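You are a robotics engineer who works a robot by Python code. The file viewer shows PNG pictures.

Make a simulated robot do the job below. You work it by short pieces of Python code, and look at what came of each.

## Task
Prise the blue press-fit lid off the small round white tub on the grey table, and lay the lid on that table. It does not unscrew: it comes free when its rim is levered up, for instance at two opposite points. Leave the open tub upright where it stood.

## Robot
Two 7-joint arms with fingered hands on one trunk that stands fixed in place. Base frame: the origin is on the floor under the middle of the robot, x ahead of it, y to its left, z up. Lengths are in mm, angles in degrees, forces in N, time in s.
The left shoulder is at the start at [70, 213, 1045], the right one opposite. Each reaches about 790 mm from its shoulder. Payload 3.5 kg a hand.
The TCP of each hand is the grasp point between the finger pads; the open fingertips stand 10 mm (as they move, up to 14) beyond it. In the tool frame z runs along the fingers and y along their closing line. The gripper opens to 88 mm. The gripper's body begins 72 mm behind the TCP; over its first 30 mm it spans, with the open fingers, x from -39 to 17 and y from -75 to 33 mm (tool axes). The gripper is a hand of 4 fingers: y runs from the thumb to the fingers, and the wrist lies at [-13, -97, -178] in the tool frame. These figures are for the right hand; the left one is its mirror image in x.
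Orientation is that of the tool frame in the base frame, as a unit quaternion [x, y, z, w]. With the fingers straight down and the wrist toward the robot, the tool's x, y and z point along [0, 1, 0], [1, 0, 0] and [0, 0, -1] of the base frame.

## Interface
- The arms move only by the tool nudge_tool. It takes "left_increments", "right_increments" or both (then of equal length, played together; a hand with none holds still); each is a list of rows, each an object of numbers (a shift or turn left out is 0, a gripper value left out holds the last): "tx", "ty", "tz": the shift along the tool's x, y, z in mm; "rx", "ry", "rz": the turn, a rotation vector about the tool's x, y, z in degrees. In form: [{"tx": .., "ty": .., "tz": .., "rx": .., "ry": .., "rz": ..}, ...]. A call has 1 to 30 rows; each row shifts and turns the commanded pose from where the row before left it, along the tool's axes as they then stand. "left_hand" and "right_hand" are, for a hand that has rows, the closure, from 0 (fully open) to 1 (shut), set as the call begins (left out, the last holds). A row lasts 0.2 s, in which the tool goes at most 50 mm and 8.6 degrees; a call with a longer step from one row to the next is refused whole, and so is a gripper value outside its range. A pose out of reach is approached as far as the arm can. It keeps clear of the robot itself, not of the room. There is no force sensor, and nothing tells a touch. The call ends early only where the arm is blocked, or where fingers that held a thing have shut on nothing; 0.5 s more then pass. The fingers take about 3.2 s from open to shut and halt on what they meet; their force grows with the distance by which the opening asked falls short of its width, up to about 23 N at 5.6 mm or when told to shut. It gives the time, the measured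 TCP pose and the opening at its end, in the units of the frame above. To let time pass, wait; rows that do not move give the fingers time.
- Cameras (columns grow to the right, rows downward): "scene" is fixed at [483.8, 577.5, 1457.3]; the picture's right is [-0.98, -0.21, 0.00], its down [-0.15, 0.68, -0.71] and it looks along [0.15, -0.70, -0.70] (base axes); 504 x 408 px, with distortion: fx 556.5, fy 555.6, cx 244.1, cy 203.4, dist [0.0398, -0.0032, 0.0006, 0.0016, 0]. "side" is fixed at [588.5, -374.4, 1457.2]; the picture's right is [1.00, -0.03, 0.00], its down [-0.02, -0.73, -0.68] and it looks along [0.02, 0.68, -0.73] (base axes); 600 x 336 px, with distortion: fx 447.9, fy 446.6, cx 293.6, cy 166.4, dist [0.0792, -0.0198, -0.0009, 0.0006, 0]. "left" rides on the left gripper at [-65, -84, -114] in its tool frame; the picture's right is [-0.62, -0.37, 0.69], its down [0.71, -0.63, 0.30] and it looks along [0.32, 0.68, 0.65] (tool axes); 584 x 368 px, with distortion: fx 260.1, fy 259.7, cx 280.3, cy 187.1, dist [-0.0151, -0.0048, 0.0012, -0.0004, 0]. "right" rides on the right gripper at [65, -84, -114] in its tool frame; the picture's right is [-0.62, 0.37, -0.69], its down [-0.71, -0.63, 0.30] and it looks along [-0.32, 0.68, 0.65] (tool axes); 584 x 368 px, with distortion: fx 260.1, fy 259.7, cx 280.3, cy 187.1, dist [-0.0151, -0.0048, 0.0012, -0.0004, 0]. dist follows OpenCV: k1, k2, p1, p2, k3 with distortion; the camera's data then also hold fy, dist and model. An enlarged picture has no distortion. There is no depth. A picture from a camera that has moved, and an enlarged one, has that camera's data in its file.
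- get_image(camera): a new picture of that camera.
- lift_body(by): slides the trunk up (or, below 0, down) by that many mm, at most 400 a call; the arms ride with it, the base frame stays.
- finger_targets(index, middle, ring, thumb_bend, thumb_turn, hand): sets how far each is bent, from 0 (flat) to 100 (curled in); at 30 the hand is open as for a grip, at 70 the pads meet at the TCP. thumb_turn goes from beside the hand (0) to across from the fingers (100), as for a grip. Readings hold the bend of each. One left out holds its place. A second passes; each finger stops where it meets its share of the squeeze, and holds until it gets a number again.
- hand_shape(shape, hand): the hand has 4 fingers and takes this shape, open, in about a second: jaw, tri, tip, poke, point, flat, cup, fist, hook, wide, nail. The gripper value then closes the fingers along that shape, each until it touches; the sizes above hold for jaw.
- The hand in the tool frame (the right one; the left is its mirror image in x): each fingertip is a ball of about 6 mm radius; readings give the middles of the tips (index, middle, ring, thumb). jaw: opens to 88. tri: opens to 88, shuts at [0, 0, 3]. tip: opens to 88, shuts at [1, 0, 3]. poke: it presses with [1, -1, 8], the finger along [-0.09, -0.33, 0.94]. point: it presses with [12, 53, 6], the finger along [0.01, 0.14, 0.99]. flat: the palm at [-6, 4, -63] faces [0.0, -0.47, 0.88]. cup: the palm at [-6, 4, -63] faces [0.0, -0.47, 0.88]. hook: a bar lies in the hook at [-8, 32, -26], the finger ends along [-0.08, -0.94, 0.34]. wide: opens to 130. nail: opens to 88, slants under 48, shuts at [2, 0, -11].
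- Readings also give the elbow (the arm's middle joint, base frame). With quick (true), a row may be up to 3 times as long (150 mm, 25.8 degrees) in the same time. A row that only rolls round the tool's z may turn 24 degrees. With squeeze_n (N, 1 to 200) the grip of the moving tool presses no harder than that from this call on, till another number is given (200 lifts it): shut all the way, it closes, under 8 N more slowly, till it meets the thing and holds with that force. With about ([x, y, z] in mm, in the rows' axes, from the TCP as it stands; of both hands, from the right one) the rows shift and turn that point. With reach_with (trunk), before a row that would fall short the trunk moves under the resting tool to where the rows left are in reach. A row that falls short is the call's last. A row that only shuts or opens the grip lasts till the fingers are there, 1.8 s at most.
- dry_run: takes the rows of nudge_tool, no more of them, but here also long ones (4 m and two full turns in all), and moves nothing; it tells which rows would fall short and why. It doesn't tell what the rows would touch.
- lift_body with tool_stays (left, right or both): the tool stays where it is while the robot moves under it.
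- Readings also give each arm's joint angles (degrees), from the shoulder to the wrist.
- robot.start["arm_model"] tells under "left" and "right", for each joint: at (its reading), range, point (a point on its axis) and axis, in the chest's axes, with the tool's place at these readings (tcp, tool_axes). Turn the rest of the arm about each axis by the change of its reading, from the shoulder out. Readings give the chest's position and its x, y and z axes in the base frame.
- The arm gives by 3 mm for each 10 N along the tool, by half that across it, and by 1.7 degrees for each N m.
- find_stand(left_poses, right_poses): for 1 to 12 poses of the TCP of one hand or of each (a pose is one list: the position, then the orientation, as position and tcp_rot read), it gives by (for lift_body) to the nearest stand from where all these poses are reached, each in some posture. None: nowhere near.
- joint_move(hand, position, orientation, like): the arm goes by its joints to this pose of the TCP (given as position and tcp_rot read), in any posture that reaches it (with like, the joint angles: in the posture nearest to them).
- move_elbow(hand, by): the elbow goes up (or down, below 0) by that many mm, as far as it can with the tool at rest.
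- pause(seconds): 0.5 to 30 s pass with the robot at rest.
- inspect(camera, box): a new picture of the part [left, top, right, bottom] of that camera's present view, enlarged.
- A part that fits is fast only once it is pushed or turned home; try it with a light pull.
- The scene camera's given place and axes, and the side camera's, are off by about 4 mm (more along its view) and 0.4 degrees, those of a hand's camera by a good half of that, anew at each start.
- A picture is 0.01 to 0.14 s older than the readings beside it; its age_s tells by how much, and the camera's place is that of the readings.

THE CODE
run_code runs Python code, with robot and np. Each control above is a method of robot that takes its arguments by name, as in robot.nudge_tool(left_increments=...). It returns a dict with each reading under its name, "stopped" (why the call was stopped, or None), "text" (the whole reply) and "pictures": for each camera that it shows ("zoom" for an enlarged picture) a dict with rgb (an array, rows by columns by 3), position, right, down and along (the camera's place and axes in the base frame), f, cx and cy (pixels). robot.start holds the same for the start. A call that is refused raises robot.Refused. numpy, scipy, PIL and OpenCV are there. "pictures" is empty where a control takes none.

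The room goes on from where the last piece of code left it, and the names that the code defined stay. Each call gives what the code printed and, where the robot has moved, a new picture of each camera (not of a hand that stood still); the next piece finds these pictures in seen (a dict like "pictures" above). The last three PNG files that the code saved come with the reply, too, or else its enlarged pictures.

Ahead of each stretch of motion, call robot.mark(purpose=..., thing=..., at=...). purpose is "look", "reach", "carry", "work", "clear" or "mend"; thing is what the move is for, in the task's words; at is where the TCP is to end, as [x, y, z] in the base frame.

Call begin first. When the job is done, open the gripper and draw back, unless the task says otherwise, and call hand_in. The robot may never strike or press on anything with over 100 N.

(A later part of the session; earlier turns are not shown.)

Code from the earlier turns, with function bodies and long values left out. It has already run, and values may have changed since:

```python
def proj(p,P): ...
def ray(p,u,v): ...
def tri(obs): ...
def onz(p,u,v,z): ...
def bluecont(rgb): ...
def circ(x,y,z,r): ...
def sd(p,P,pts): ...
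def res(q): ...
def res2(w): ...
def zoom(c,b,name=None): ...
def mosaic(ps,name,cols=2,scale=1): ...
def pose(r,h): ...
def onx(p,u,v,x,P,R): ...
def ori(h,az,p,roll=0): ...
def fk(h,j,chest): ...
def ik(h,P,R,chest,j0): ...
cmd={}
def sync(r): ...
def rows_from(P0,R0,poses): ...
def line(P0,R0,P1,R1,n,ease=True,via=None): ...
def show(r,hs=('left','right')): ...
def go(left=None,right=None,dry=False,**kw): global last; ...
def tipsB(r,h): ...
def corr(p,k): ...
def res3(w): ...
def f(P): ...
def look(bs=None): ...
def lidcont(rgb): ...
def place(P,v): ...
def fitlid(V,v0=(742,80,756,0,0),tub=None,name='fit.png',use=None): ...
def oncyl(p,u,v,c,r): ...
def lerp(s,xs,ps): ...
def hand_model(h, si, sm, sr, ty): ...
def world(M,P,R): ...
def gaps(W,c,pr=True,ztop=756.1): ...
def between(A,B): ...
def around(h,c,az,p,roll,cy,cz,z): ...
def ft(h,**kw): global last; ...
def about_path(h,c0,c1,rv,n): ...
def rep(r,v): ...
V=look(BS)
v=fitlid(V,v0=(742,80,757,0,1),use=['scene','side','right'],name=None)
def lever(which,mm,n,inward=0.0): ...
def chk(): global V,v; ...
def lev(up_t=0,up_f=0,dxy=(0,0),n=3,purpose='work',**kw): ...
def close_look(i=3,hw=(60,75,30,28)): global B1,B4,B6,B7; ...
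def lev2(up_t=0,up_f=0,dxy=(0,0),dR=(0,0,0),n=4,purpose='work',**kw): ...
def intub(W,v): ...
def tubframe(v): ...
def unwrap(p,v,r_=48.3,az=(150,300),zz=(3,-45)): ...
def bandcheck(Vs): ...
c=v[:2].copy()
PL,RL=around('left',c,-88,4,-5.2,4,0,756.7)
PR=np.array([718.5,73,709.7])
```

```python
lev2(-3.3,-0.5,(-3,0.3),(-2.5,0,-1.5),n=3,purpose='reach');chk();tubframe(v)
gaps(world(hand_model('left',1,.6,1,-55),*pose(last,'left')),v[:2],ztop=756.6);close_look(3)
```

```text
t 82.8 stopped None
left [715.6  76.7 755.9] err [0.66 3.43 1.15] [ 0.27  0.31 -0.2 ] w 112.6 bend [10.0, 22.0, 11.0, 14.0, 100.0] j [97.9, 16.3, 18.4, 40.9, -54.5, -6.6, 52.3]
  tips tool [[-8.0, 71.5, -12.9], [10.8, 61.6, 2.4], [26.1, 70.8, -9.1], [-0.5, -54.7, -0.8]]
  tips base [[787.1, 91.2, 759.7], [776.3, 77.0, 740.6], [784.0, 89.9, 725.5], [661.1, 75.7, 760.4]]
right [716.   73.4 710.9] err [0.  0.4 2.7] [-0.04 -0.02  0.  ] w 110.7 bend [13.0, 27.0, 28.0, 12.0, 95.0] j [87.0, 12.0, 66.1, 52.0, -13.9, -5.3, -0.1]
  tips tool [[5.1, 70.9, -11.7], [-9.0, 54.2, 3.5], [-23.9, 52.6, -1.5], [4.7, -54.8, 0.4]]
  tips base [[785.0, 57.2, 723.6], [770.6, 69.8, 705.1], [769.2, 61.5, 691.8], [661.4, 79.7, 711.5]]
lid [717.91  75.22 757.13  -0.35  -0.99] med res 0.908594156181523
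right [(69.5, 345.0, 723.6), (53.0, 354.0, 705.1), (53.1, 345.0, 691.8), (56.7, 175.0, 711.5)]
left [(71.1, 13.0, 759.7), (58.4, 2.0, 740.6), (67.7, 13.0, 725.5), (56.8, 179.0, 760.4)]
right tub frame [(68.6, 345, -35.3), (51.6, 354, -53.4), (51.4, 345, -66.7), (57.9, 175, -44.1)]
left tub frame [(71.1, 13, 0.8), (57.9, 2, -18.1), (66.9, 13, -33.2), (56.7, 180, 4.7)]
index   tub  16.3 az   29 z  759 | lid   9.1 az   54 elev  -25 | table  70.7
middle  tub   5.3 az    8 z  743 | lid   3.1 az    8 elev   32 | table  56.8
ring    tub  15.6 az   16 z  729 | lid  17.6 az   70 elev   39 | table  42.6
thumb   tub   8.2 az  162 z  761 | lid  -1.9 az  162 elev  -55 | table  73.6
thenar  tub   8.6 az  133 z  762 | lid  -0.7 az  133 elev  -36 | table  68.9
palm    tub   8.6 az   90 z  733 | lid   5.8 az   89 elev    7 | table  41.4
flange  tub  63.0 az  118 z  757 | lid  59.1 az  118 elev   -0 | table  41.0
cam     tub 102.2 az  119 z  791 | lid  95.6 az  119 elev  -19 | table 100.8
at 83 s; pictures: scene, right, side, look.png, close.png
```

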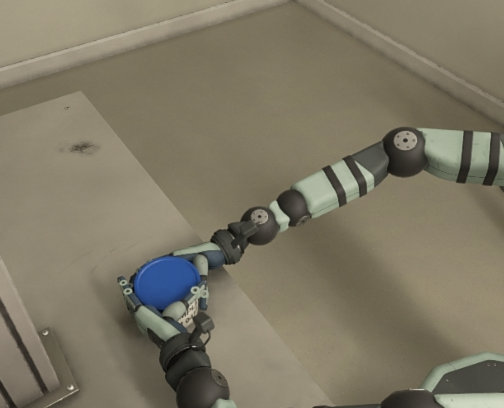

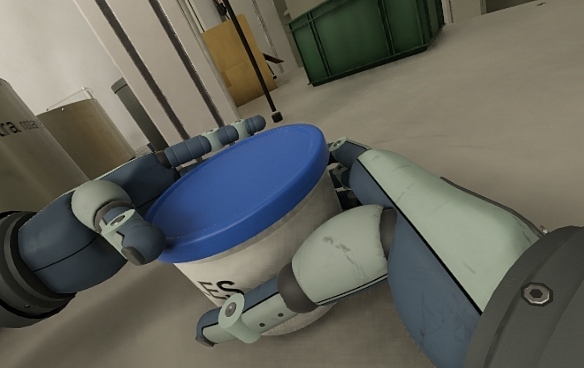

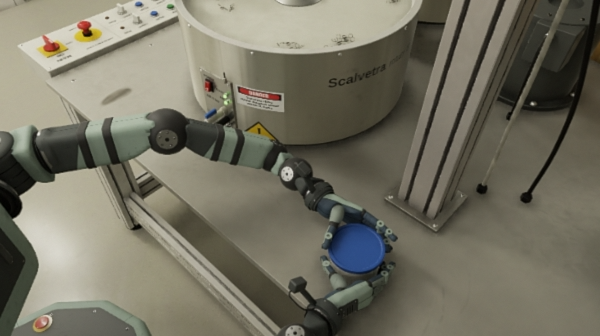

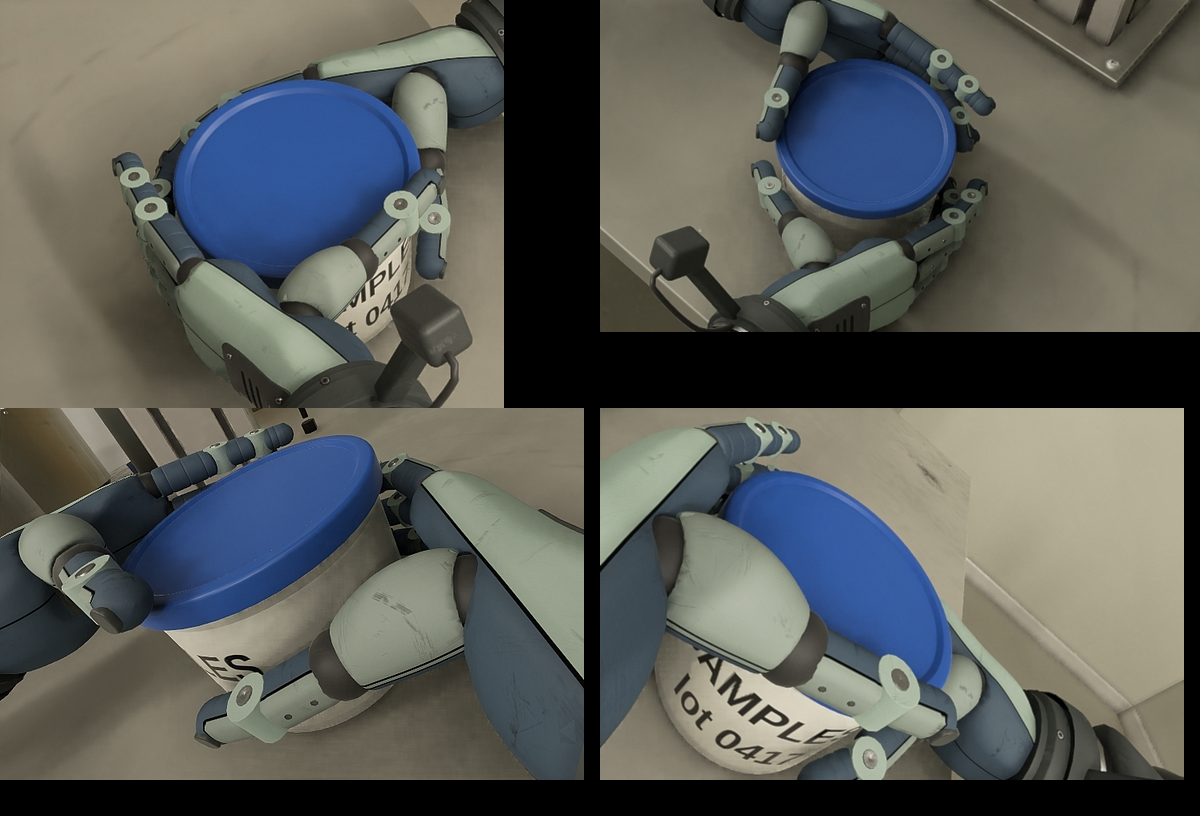

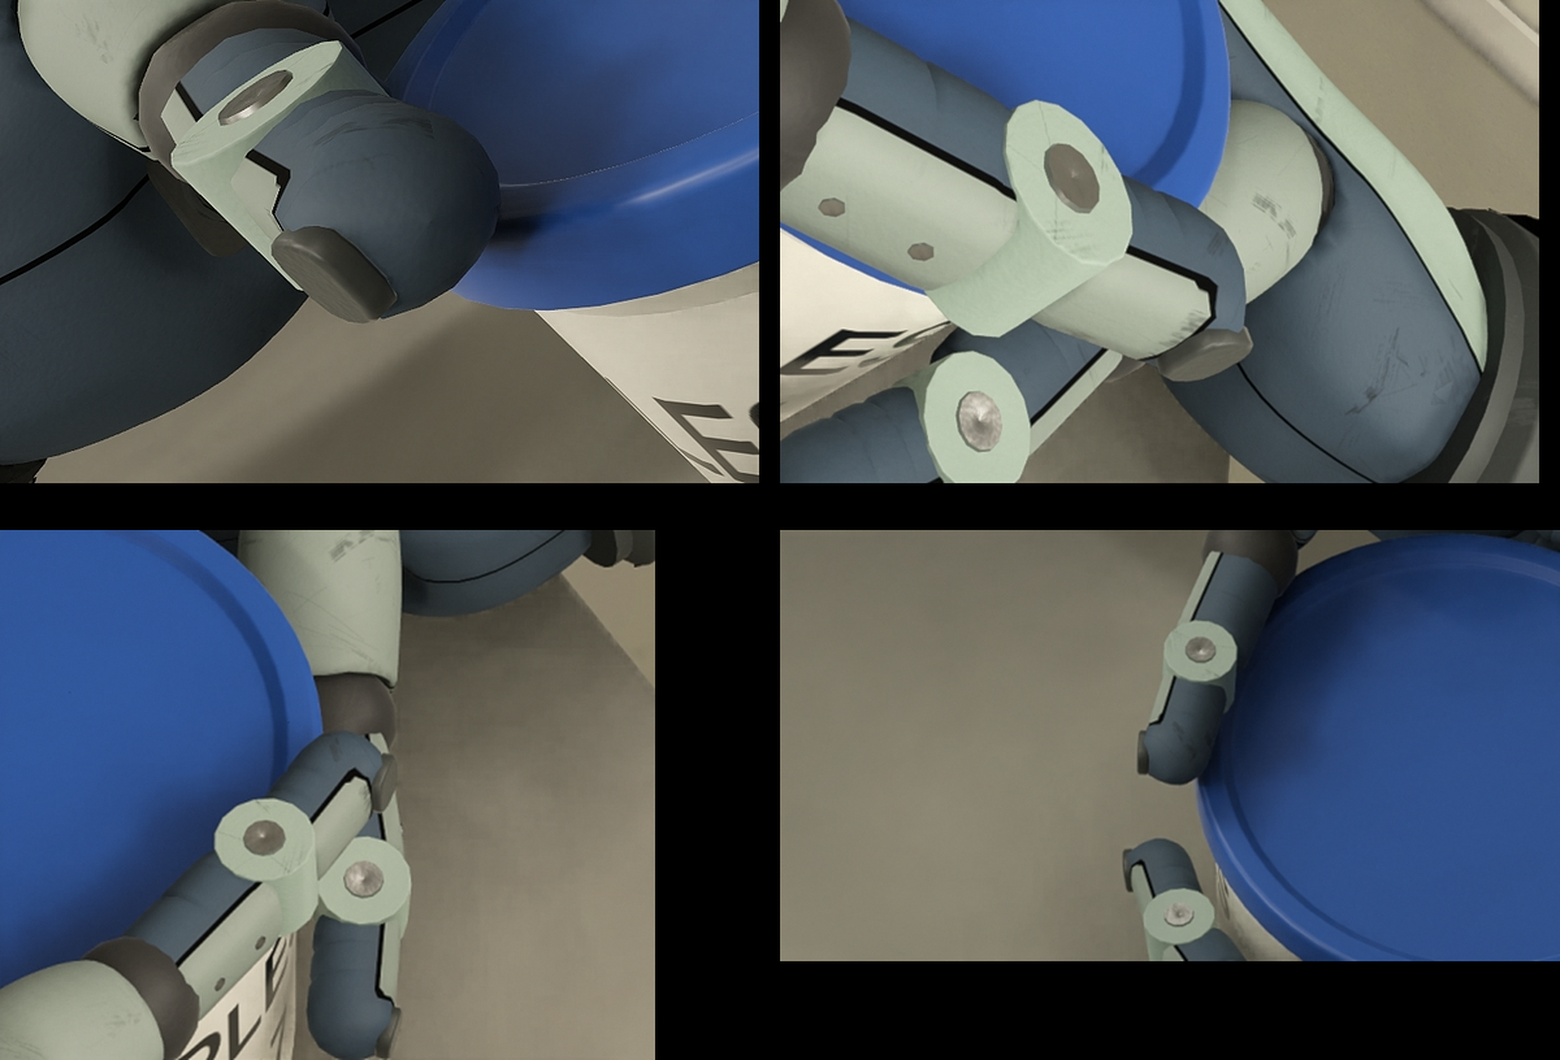

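```python
P0,R0=cmd['left']
pl=[(P0+[0,0,1.5],R0),(P0+[-1.5,0.5,1.5],R0),(P0+[-3,1,0.8],R0),(P0+[-3,1,0],R0)]
robot.mark(purpose='reach',thing='rim of the blue lid',at=pl[-1][0].tolist())
go(pl);chk();tubframe(v)
gaps(world(hand_model('left',1,.6,1,-55),*pose(last,'left')),v[:2],ztop=756.6);close_look(3)
```

```text
t 83.6 stopped None
left [713.4  75.7 756.8] err [1.46 1.43 2.05] [ 0.27  0.31 -0.2 ] w 112.6 bend [10.0, 22.0, 11.0, 14.0, 100.0] j [98.7, 16.7, 17.7, 42.7, -54.8, -5.9, 51.6]
  tips tool [[-8.0, 71.5, -12.9], [10.8, 61.6, 2.4], [26.1, 70.8, -9.1], [-0.5, -54.7, -0.8]]
  tips base [[784.9, 90.2, 760.6], [774.1, 76.0, 741.5], [781.8, 88.9, 726.4], [658.9, 74.7, 761.3]]
right [716.   73.5 711.1] err [0.  0.5 2.9] [-0.04 -0.02  0.  ] w 110.7 bend [13.0, 27.0, 28.0, 12.0, 95.0] j [87.0, 12.0, 66.2, 52.0, -13.9, -5.4, -0.1]
  tips tool [[5.1, 70.9, -11.7], [-9.0, 54.2, 3.5], [-23.9, 52.6, -1.5], [4.7, -54.8, 0.4]]
  tips base [[785.0, 57.3, 723.8], [770.6, 69.9, 705.3], [769.2, 61.6, 692.0], [661.4, 79.8, 711.7]]
lid [715.08  76.43 758.66  -1.24  -2.98] med res 0.9610374593682554
right [(72.5, 345.0, 723.8), (55.9, 353.0, 705.3), (56.2, 345.0, 692.0), (53.8, 176.0, 711.7)]
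left [(71.2, 11.0, 760.6), (59.0, 360.0, 741.5), (67.9, 11.0, 726.4), (56.2, 182.0, 761.3)]
right tub frame [(70.1, 345, -39.4), (52.5, 354, -56.7), (51.8, 345, -70.1), (56.6, 176, -43.5)]
left tub frame [(71.2, 11, -2.0), (57.8, 0, -20.8), (66.0, 12, -35.9), (56.0, 182, 6.0)]
index   tub  16.3 az   29 z  760 | lid   8.3 az   53 elev  -30 | table  71.6
middle  tub   5.6 az    6 z  744 | lid   2.9 az    6 elev   26 | table  57.7
ring    tub  14.3 az   66 z  732 | lid  15.6 az   71 elev   39 | table  43.5
thumb   tub   8.5 az  164 z  762 | lid  -1.6 az  164 elev  -72 | table  74.5
thenar  tub   8.3 az  134 z  763 | lid  -1.6 az  134 elev  -50 | table  69.8
palm    tub   6.3 az   89 z  734 | lid   3.5 az   89 elev    4 | table  42.3
flange  tub  60.9 az  118 z  758 | lid  56.9 az  118 elev   -1 | table  41.9
cam     tub 100.5 az  119 z  792 | lid  93.8 az  119 elev  -20 | table 101.7
at 84 s; pictures: scene, side, look.png, close.png
```

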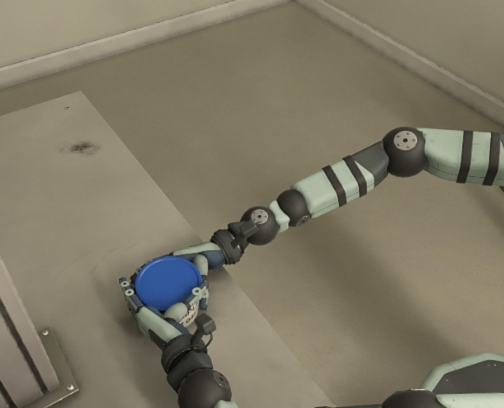

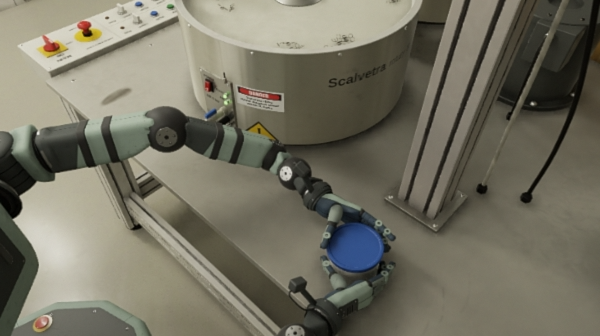

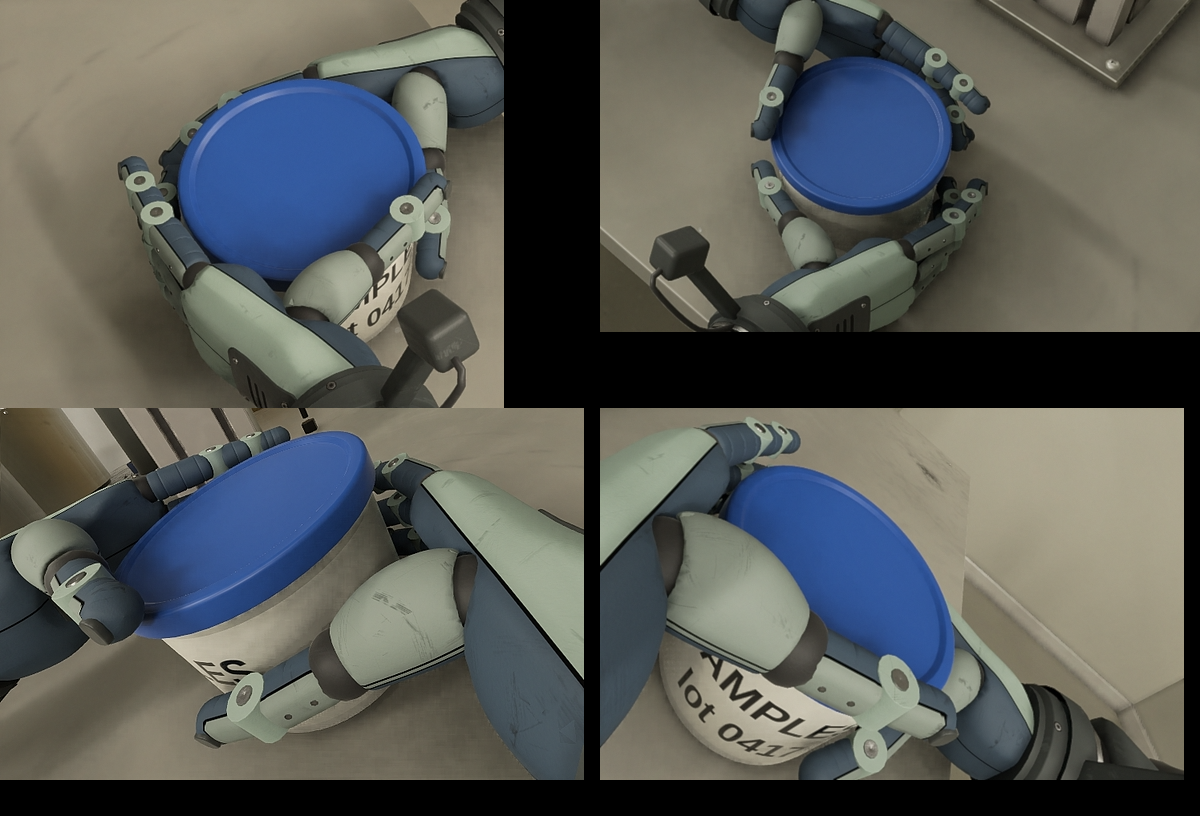

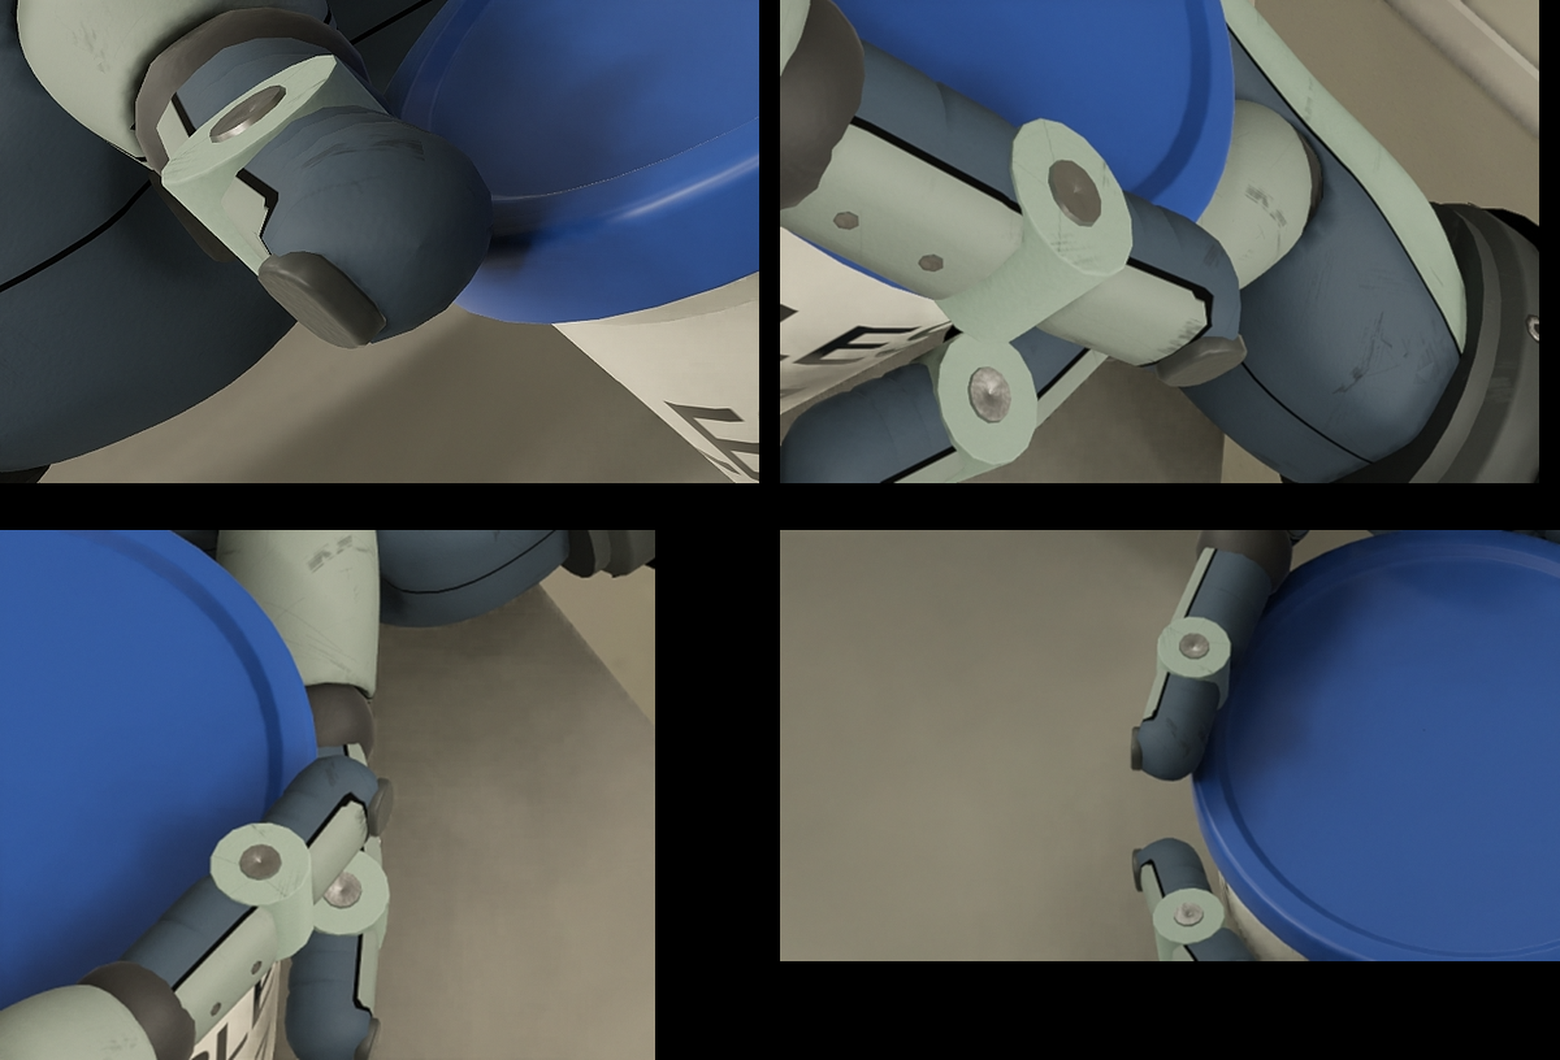

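```python
tl=tipsB(last,'left');a,b=tl[3],tl[1]
ch=b-a;ch[2]=0;Lc=np.linalg.norm(ch);ch/=Lc;axl=np.array([-ch[1],ch[0],0])
def lp(ut,uf,dx,dy): return about_path('left',b,b+np.r_[dx,dy,uf],axl*np.degrees((ut-uf)/Lc),1)[0]
pl=[lp(2.5,-.5,.5,0),lp(4.5,-1,1,0),lp(4,-1,1,0),lp(1,-1,.5,0),lp(-1.8,-1,.3,0)]
robot.mark(purpose='reach',thing='rim of the blue lid',at=pl[-1][0].tolist())
go(pl);chk();tubframe(v)
gaps(world(hand_model('left',1,.6,1,-55),*pose(last,'left')),v[:2],ztop=756.6);
```

```text
t 85.0 stopped None
left [712.6  75.5 755.9] err [0.45 1.23 2.58] [ 0.04  0.25 -0.21] w 112.6 bend [10.0, 22.0, 11.0, 14.0, 100.0] j [98.3, 16.7, 18.0, 42.4, -55.2, -5.7, 51.3]
  tips tool [[-8.0, 71.5, -12.9], [10.0, 60.2, 0.9], [26.1, 70.8, -9.1], [-0.5, -54.7, -0.8]]
  tips base [[784.1, 90.1, 760.2], [772.0, 77.2, 742.0], [781.3, 88.6, 726.0], [658.1, 74.6, 760.0]]
right [716.1  73.3 711.1] err [0.1 0.3 2.9] [-0.04 -0.02  0.  ] w 110.7 bend [13.0, 27.0, 28.0, 12.0, 95.0] j [87.0, 12.0, 66.1, 52.0, -13.9, -5.4, -0.1]
  tips tool [[5.1, 70.9, -11.7], [-9.0, 54.2, 3.5], [-23.9, 52.6, -1.5], [4.7, -54.8, 0.4]]
  tips base [[785.1, 57.1, 723.8], [770.7, 69.7, 705.3], [769.3, 61.4, 692.0], [661.5, 79.6, 711.7]]
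lid [717.83  73.87 756.65   0.02  -0.25] med res 0.9436349474111125
right [(69.4, 346.0, 723.8), (53.1, 356.0, 705.3), (53.0, 346.0, 692.0), (56.7, 174.0, 711.7)]
left [(68.2, 14.0, 760.2), (54.3, 3.0, 742.0), (65.1, 13.0, 726.0), (59.8, 179.0, 760.0)]
right tub frame [(68.9, 346, -33.7), (52.4, 355, -52.0), (52.2, 346, -65.3), (57.2, 174, -44.2)]
left tub frame [(68.3, 14, 2.7), (54.1, 3, -15.3), (64.7, 13, -31.5), (59.7, 179, 4.1)]
index   tub  14.4 az   22 z  758 | lid   7.3 az   34 elev  -13 | table  71.3
middle  tub   2.5 az    9 z  743 | lid   0.6 az    9 elev   41 | table  57.3
ring    tub  13.0 az   17 z  729 | lid  17.0 az   70 elev   41 | table  42.8
thumb   tub   9.2 az  158 z  760 | lid  -0.2 az  156 elev  -35 | table  73.1
thenar  tub   9.6 az  135 z  761 | lid   1.0 az  135 elev  -26 | table  68.4
palm    tub   8.7 az   92 z  733 | lid   5.9 az   92 elev    7 | table  41.2
flange  tub  64.4 az  119 z  756 | lid  60.6 az  119 elev    0 | table  40.0
cam     tub 103.5 az  120 z  790 | lid  97.0 az  121 elev  -20 | table  99.7
at 85 s; pictures: scene, side, look.png
```

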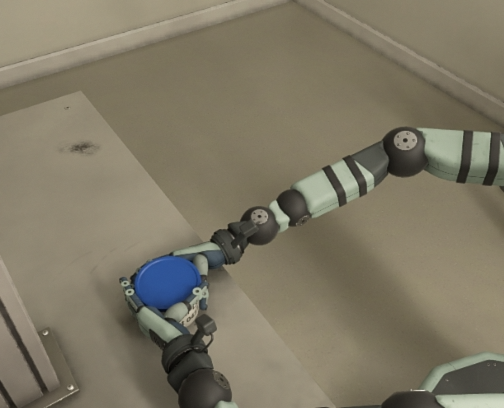

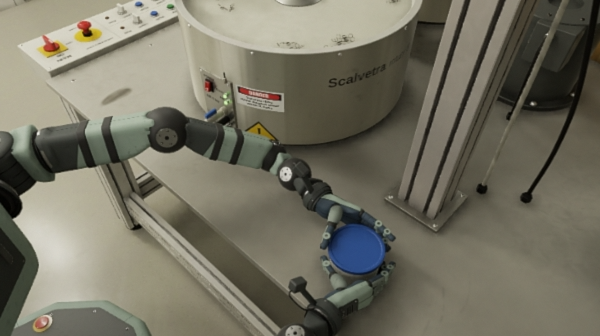

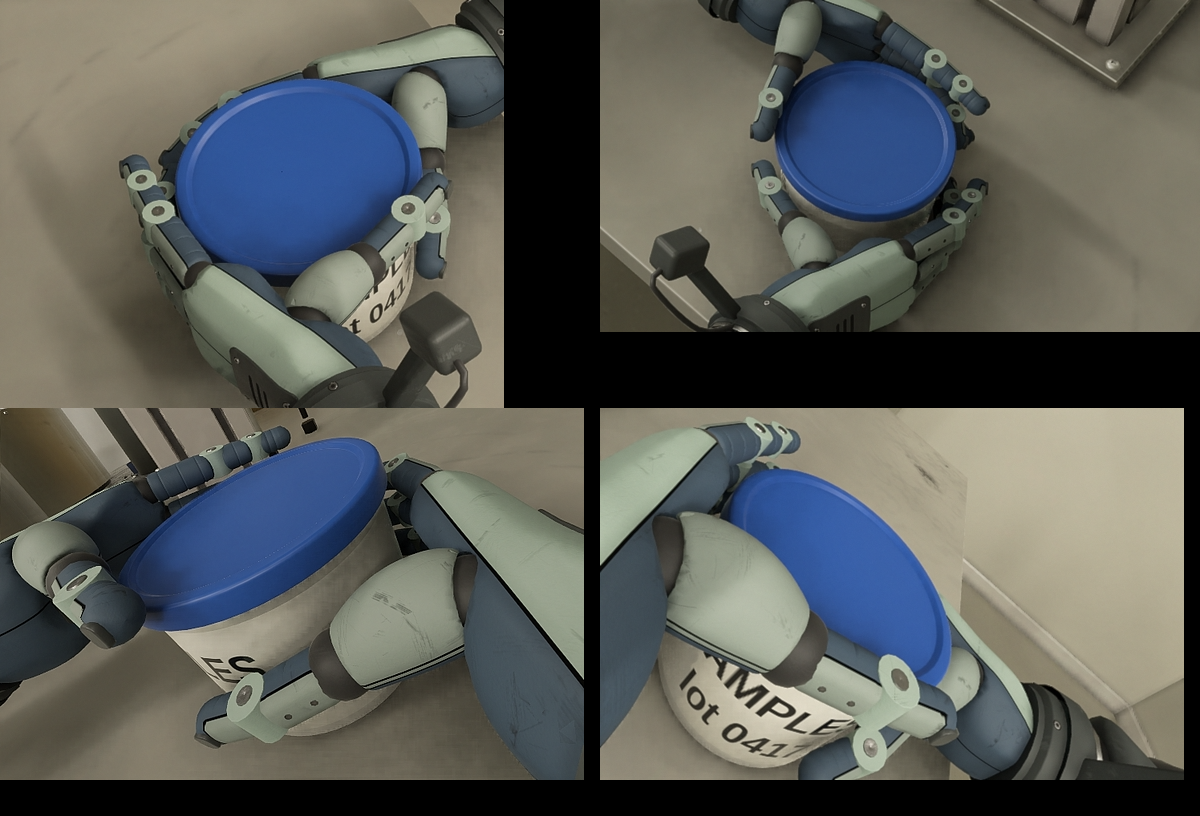

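```python
lev2(-1.8,-0.7,(0,0),(-2,0,0),n=2)
ft('left',middle=45);chk();tubframe(v);V_seat=V
```

```text
t 85.9 stopped None
left [712.   75.8 753.8] err [-0.05  1.53  1.76] [0.51 0.11 0.22] w 112.8 bend [10.0, 22.0, 11.0, 14.0, 100.0] j [98.8, 16.7, 17.4, 43.7, -55.0, -4.3, 50.0]
  tips tool [[-8.0, 71.5, -12.9], [10.0, 60.2, 0.9], [26.1, 70.8, -9.1], [-0.5, -54.7, -0.8]]
  tips base [[783.3, 90.8, 759.1], [771.6, 78.0, 740.7], [780.9, 89.6, 724.9], [657.4, 74.4, 757.2]]
right [714.9  72.7 709.8] err [ 0.9 -0.3  1.6] [-0.04 -0.02  0.  ] w 110.7 bend [13.0, 27.0, 28.0, 12.0, 95.0] j [87.2, 12.5, 66.0, 53.0, -14.0, -4.8, -0.2]
  tips tool [[5.1, 70.9, -11.7], [-9.6, 55.0, 3.5], [-23.9, 52.6, -1.5], [4.7, -54.8, 0.4]]
  tips base [[783.9, 56.5, 722.5], [770.4, 68.9, 703.5], [768.1, 60.8, 690.7], [660.3, 79.0, 710.4]]
t 86.8 stopped None
left [712.3  76.2 754.3] err [0.25 1.93 2.26] [ 0.28 -0.01  0.21] w 116.4 bend [10.0, 28.0, 11.0, 10.0, 100.0] j [98.7, 16.8, 17.5, 43.5, -55.1, -4.4, 50.0]
  tips tool [[-8.0, 71.5, -12.9], [10.6, 53.6, 2.9], [26.1, 70.8, -9.1], [-2.3, -58.7, -3.4]]
  tips base [[783.6, 91.3, 759.7], [765.3, 76.2, 740.9], [781.3, 89.9, 725.5], [653.7, 77.1, 759.8]]
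right [714.4  73.1 710. ] err [0.4 0.1 1.8] [-0.04 -0.02  0.  ] w 111.3 bend [13.0, 27.0, 28.0, 12.0, 95.0] j [87.2, 12.6, 66.0, 53.2, -14.0, -4.7, -0.2]
  tips tool [[5.1, 70.9, -11.7], [-9.2, 54.6, 3.7], [-23.9, 52.6, -1.5], [5.4, -54.9, -1.3]]
  tips base [[783.4, 56.9, 722.7], [769.5, 69.7, 704.0], [767.6, 61.2, 690.9], [659.5, 78.0, 711.7]]
lid [713.75  72.04 757.57   0.16  -0.34] med res 0.7735787540468573
right [(71.3, 348.0, 722.7), (55.8, 358.0, 704.0), (55.0, 349.0, 690.9), (54.6, 174.0, 711.7)]
left [(72.5, 15.0, 759.7), (51.8, 5.0, 740.9), (69.8, 15.0, 725.5), (60.3, 175.0, 759.8)]
right tub frame [(70.8, 348, -35.8), (55.0, 357, -54.3), (54.0, 348, -67.4), (55.3, 174, -45.1)]
left tub frame [(72.5, 15, 1.0), (51.5, 5, -17.5), (69.4, 15, -33.1), (60.2, 175, 3.0)]
at 87 s; pictures: scene, left, side, look.png
```

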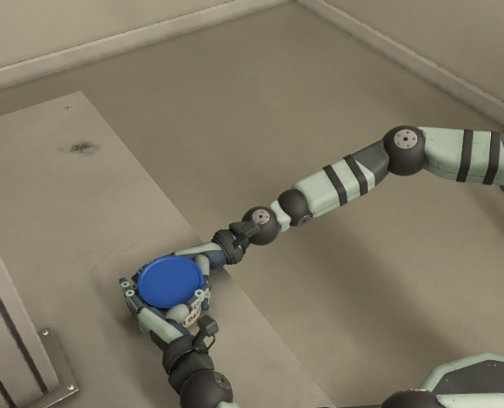

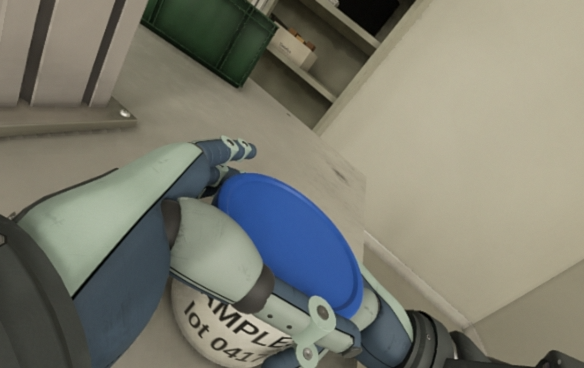

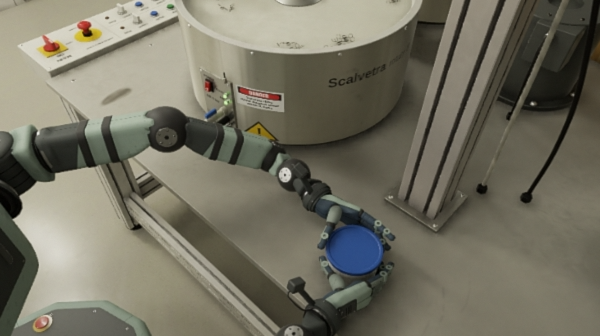

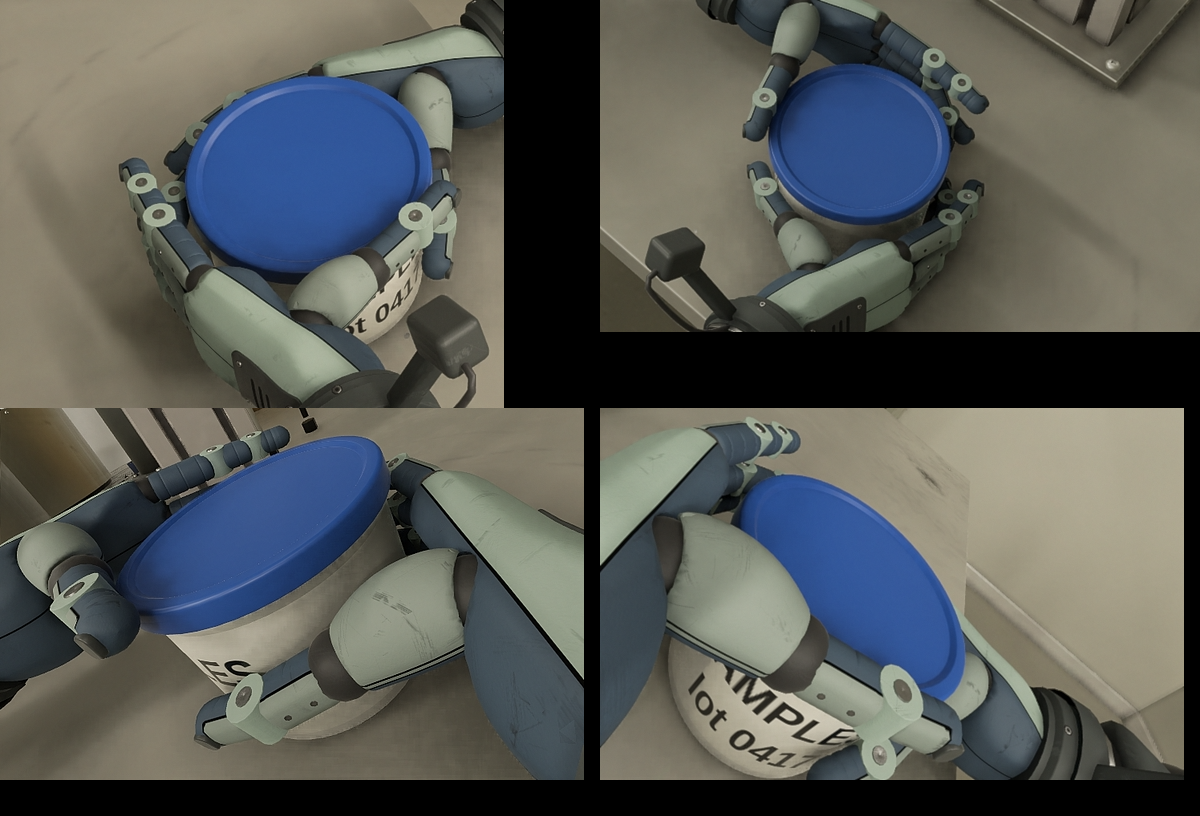

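```python
lev2(-1.5,3,(1,0),(-7,0,0),n=4);chk();tubframe(v)
```

```text
t 88.2 stopped None
left [712.3  76.1 755.2] err [-0.34  1.83  2.32] [ 0.15  0.53 -0.12] w 117.8 bend [10.0, 30.0, 11.0, 12.0, 98.0] j [97.2, 16.6, 18.2, 41.3, -56.3, -4.4, 49.3]
  tips tool [[-8.0, 71.5, -12.9], [10.1, 50.4, 3.9], [26.1, 70.8, -9.1], [-2.6, -60.1, -2.9]]
  tips base [[783.5, 90.7, 762.7], [762.6, 74.6, 743.9], [782.2, 89.3, 728.5], [652.2, 76.8, 759.1]]
right [708.   72.4 709.1] err [ 1.  -0.6  0.9] [ 0.02 -0.09 -0.04] w 110.5 bend [13.0, 27.0, 28.0, 12.0, 95.0] j [87.0, 14.3, 67.8, 56.6, -12.9, -3.2, -2.4]
  tips tool [[5.1, 70.9, -11.7], [-9.1, 53.6, 1.3], [-22.6, 52.7, -0.6], [4.9, -53.9, -0.3]]
  tips base [[777.0, 56.1, 721.9], [761.8, 66.7, 703.8], [761.4, 61.6, 691.1], [654.2, 78.0, 710.1]]
lid [708.9   71.18 757.91  -0.77  -1.37] med res 0.7520258590578488
right [(69.7, 348.0, 721.9), (53.1, 355.0, 703.8), (53.3, 350.0, 691.1), (55.1, 173.0, 710.1)]
left [(77.1, 15.0, 762.7), (53.8, 4.0, 743.9), (75.5, 14.0, 728.5), (57.0, 174.0, 759.1)]
right tub frame [(68.4, 348, -38.4), (51.3, 356, -55.9), (51.0, 350, -68.6), (56.8, 172, -45.9)]
left tub frame [(77.2, 15, 2.6), (53.3, 4, -15.7), (74.7, 14, -31.6), (56.9, 174, 3.2)]
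at 89 s; pictures: scene, right, side, look.png
```

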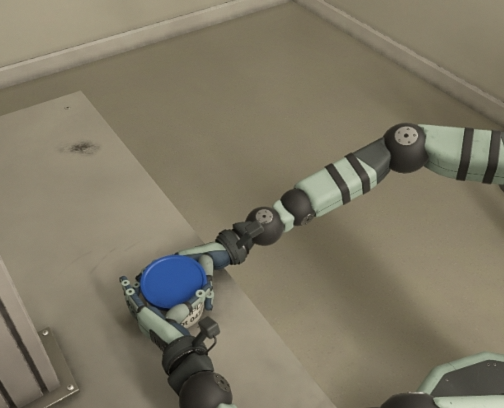

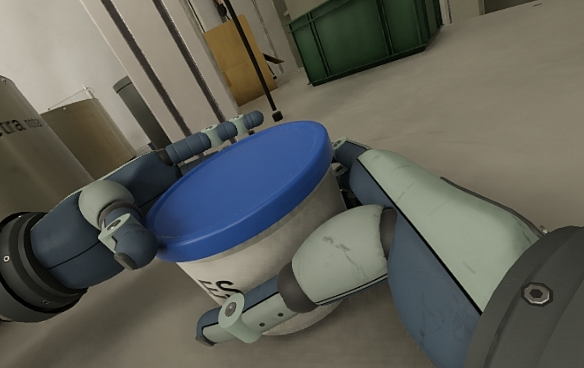

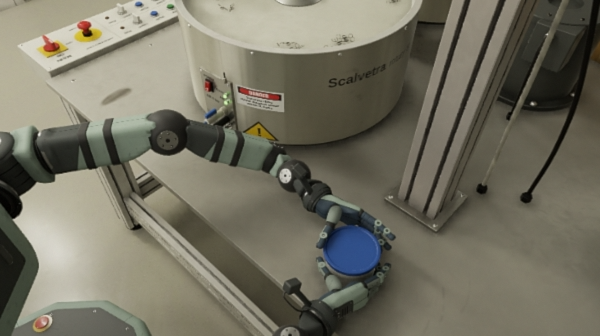

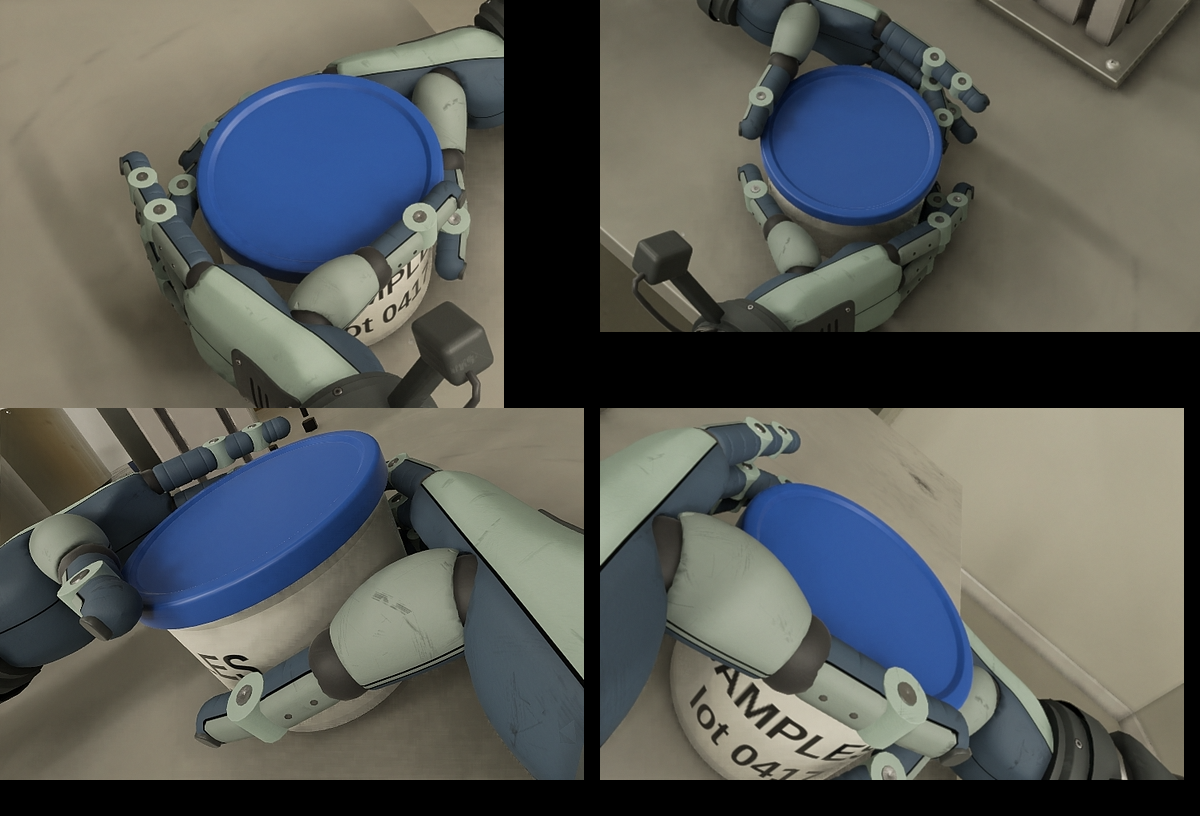

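```python
close_look(3)
import shutil;shutil.copy('close.png','close_thumb.png')
close_look(1,hw=(60,60,30,28))
```

```text
at 89 s; pictures: close_thumb.png, close.png
```

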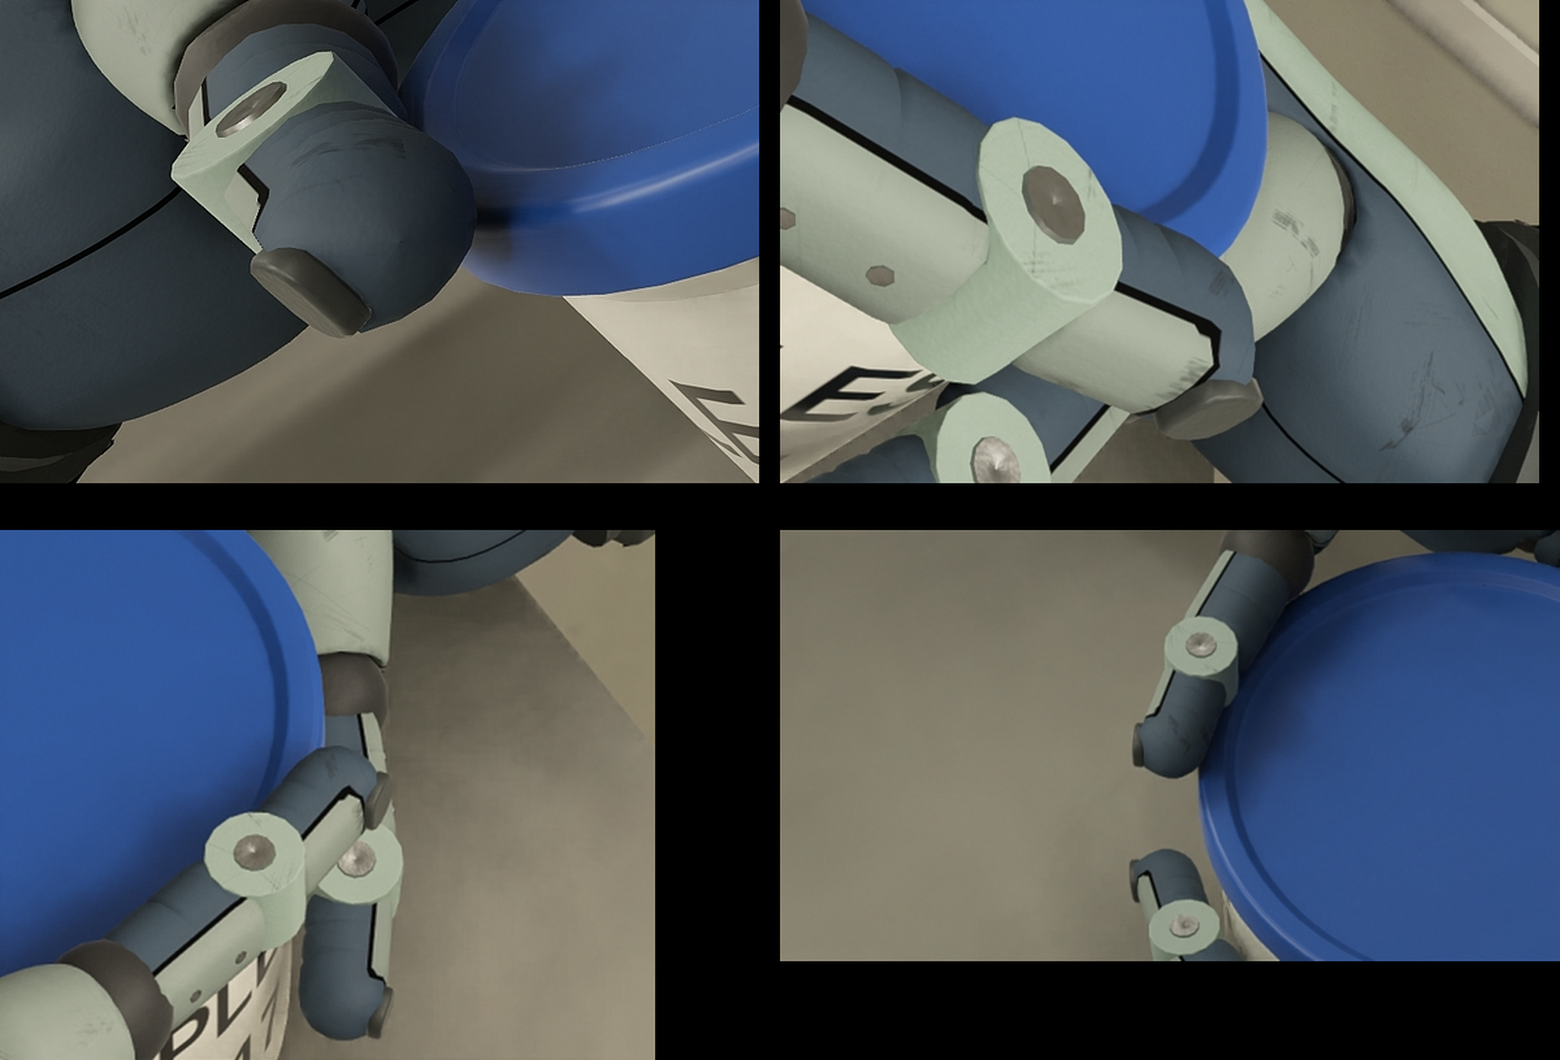

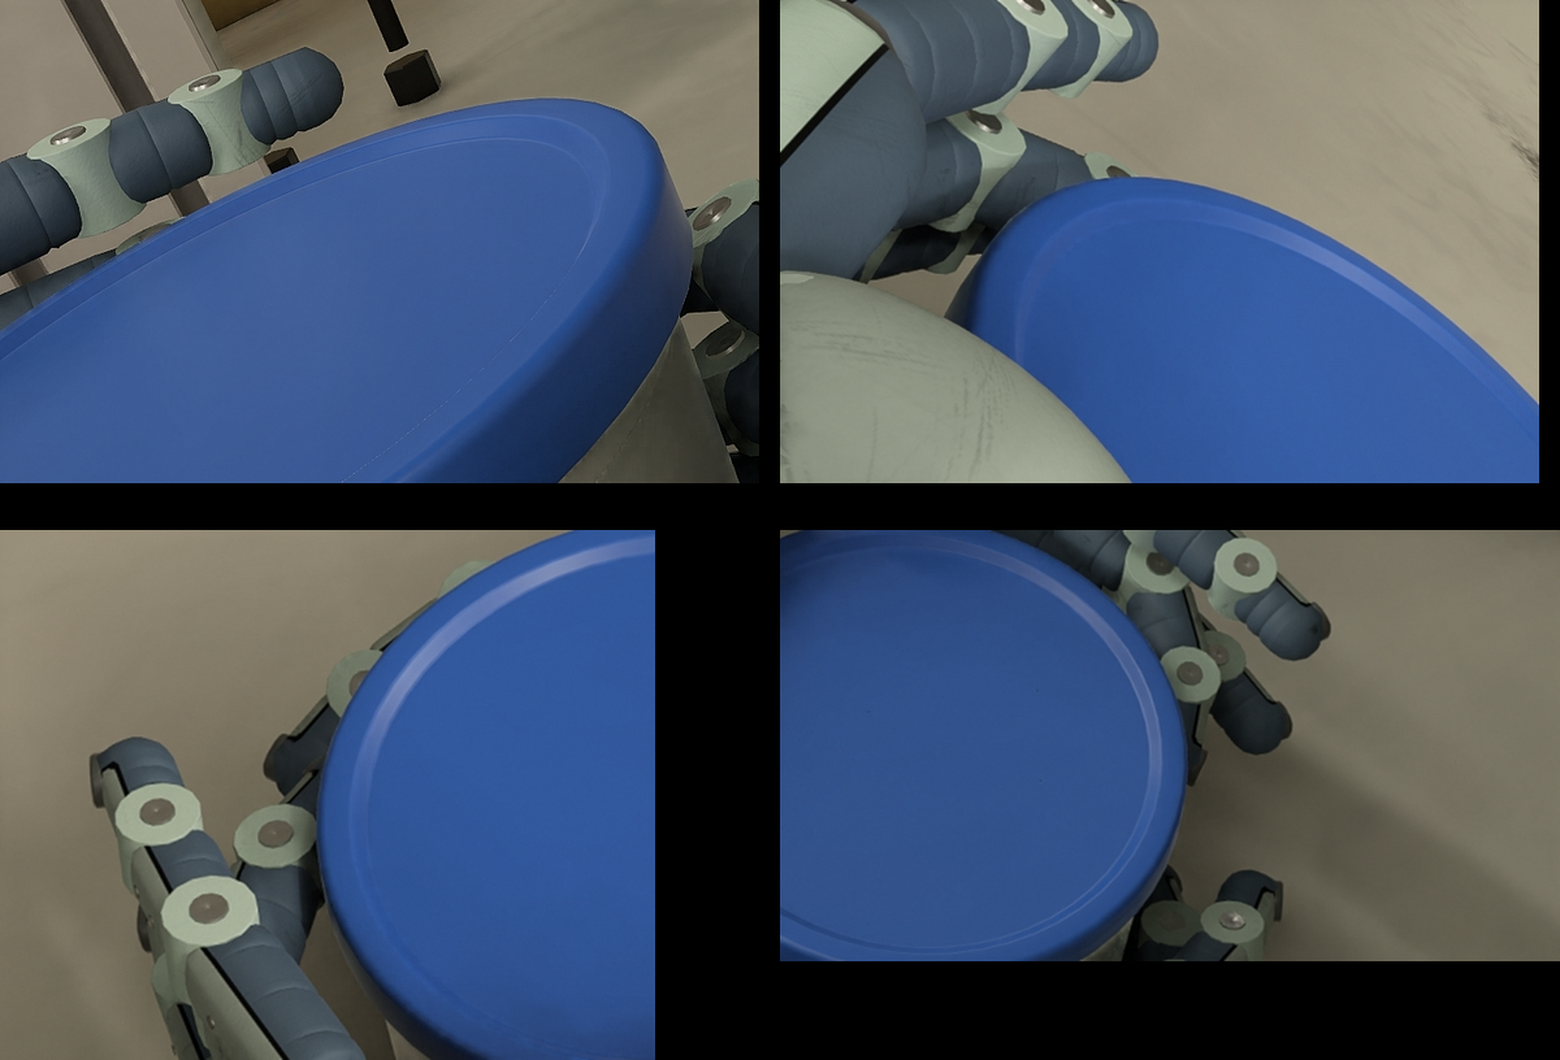

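```python
lev2(-1.5,3,(4,0),(-3,0,0),n=4);chk();tubframe(v)
```

```text
t 89.9 stopped None
left [716.1  74.2 755.9] err [-0.22 -0.08  2.06] [ 0.3   0.87 -0.36] w 119.3 bend [10.0, 35.0, 11.0, 8.0, 99.0] j [94.6, 16.0, 19.8, 36.3, -56.9, -5.6, 49.4]
  tips tool [[-8.0, 71.5, -12.9], [8.9, 44.4, 5.6], [26.1, 70.8, -9.1], [-4.8, -62.3, -3.6]]
  tips base [[787.1, 88.5, 765.9], [760.8, 70.5, 747.3], [787.0, 87.1, 731.6], [653.7, 75.7, 759.9]]
right [706.9  69.3 708.5] err [ 2.9 -3.7  0.3] [-0.09 -0.01 -0.41] w 110.4 bend [13.0, 27.0, 29.0, 12.0, 95.0] j [87.2, 14.8, 67.7, 57.5, -12.9, -2.5, -2.5]
  tips tool [[5.1, 70.9, -11.7], [-10.1, 53.9, 3.8], [-22.0, 51.9, -0.2], [4.9, -53.9, -0.3]]
  tips base [[775.8, 52.6, 721.2], [761.3, 65.4, 701.6], [759.4, 58.8, 690.9], [653.1, 75.3, 709.5]]
lid [707.85  70.19 759.01  -2.4   -3.12] med res 0.6231684487743196
right [(70.2, 346.0, 721.2), (53.7, 355.0, 701.6), (52.8, 348.0, 690.9), (55.0, 175.0, 709.5)]
left [(81.3, 13.0, 765.9), (52.9, 0.0, 747.3), (80.9, 12.0, 731.6), (54.5, 174.0, 759.9)]
right tub frame [(67.3, 346, -42.7), (49.8, 357, -60.8), (47.9, 350, -71.6), (58.2, 173, -45.7)]
left tub frame [(81.6, 13, 2.7), (52.1, 1, -15.0), (79.4, 13, -31.6), (54.3, 174, 4.6)]
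at 90 s; pictures: scene, left, side, look.png
```

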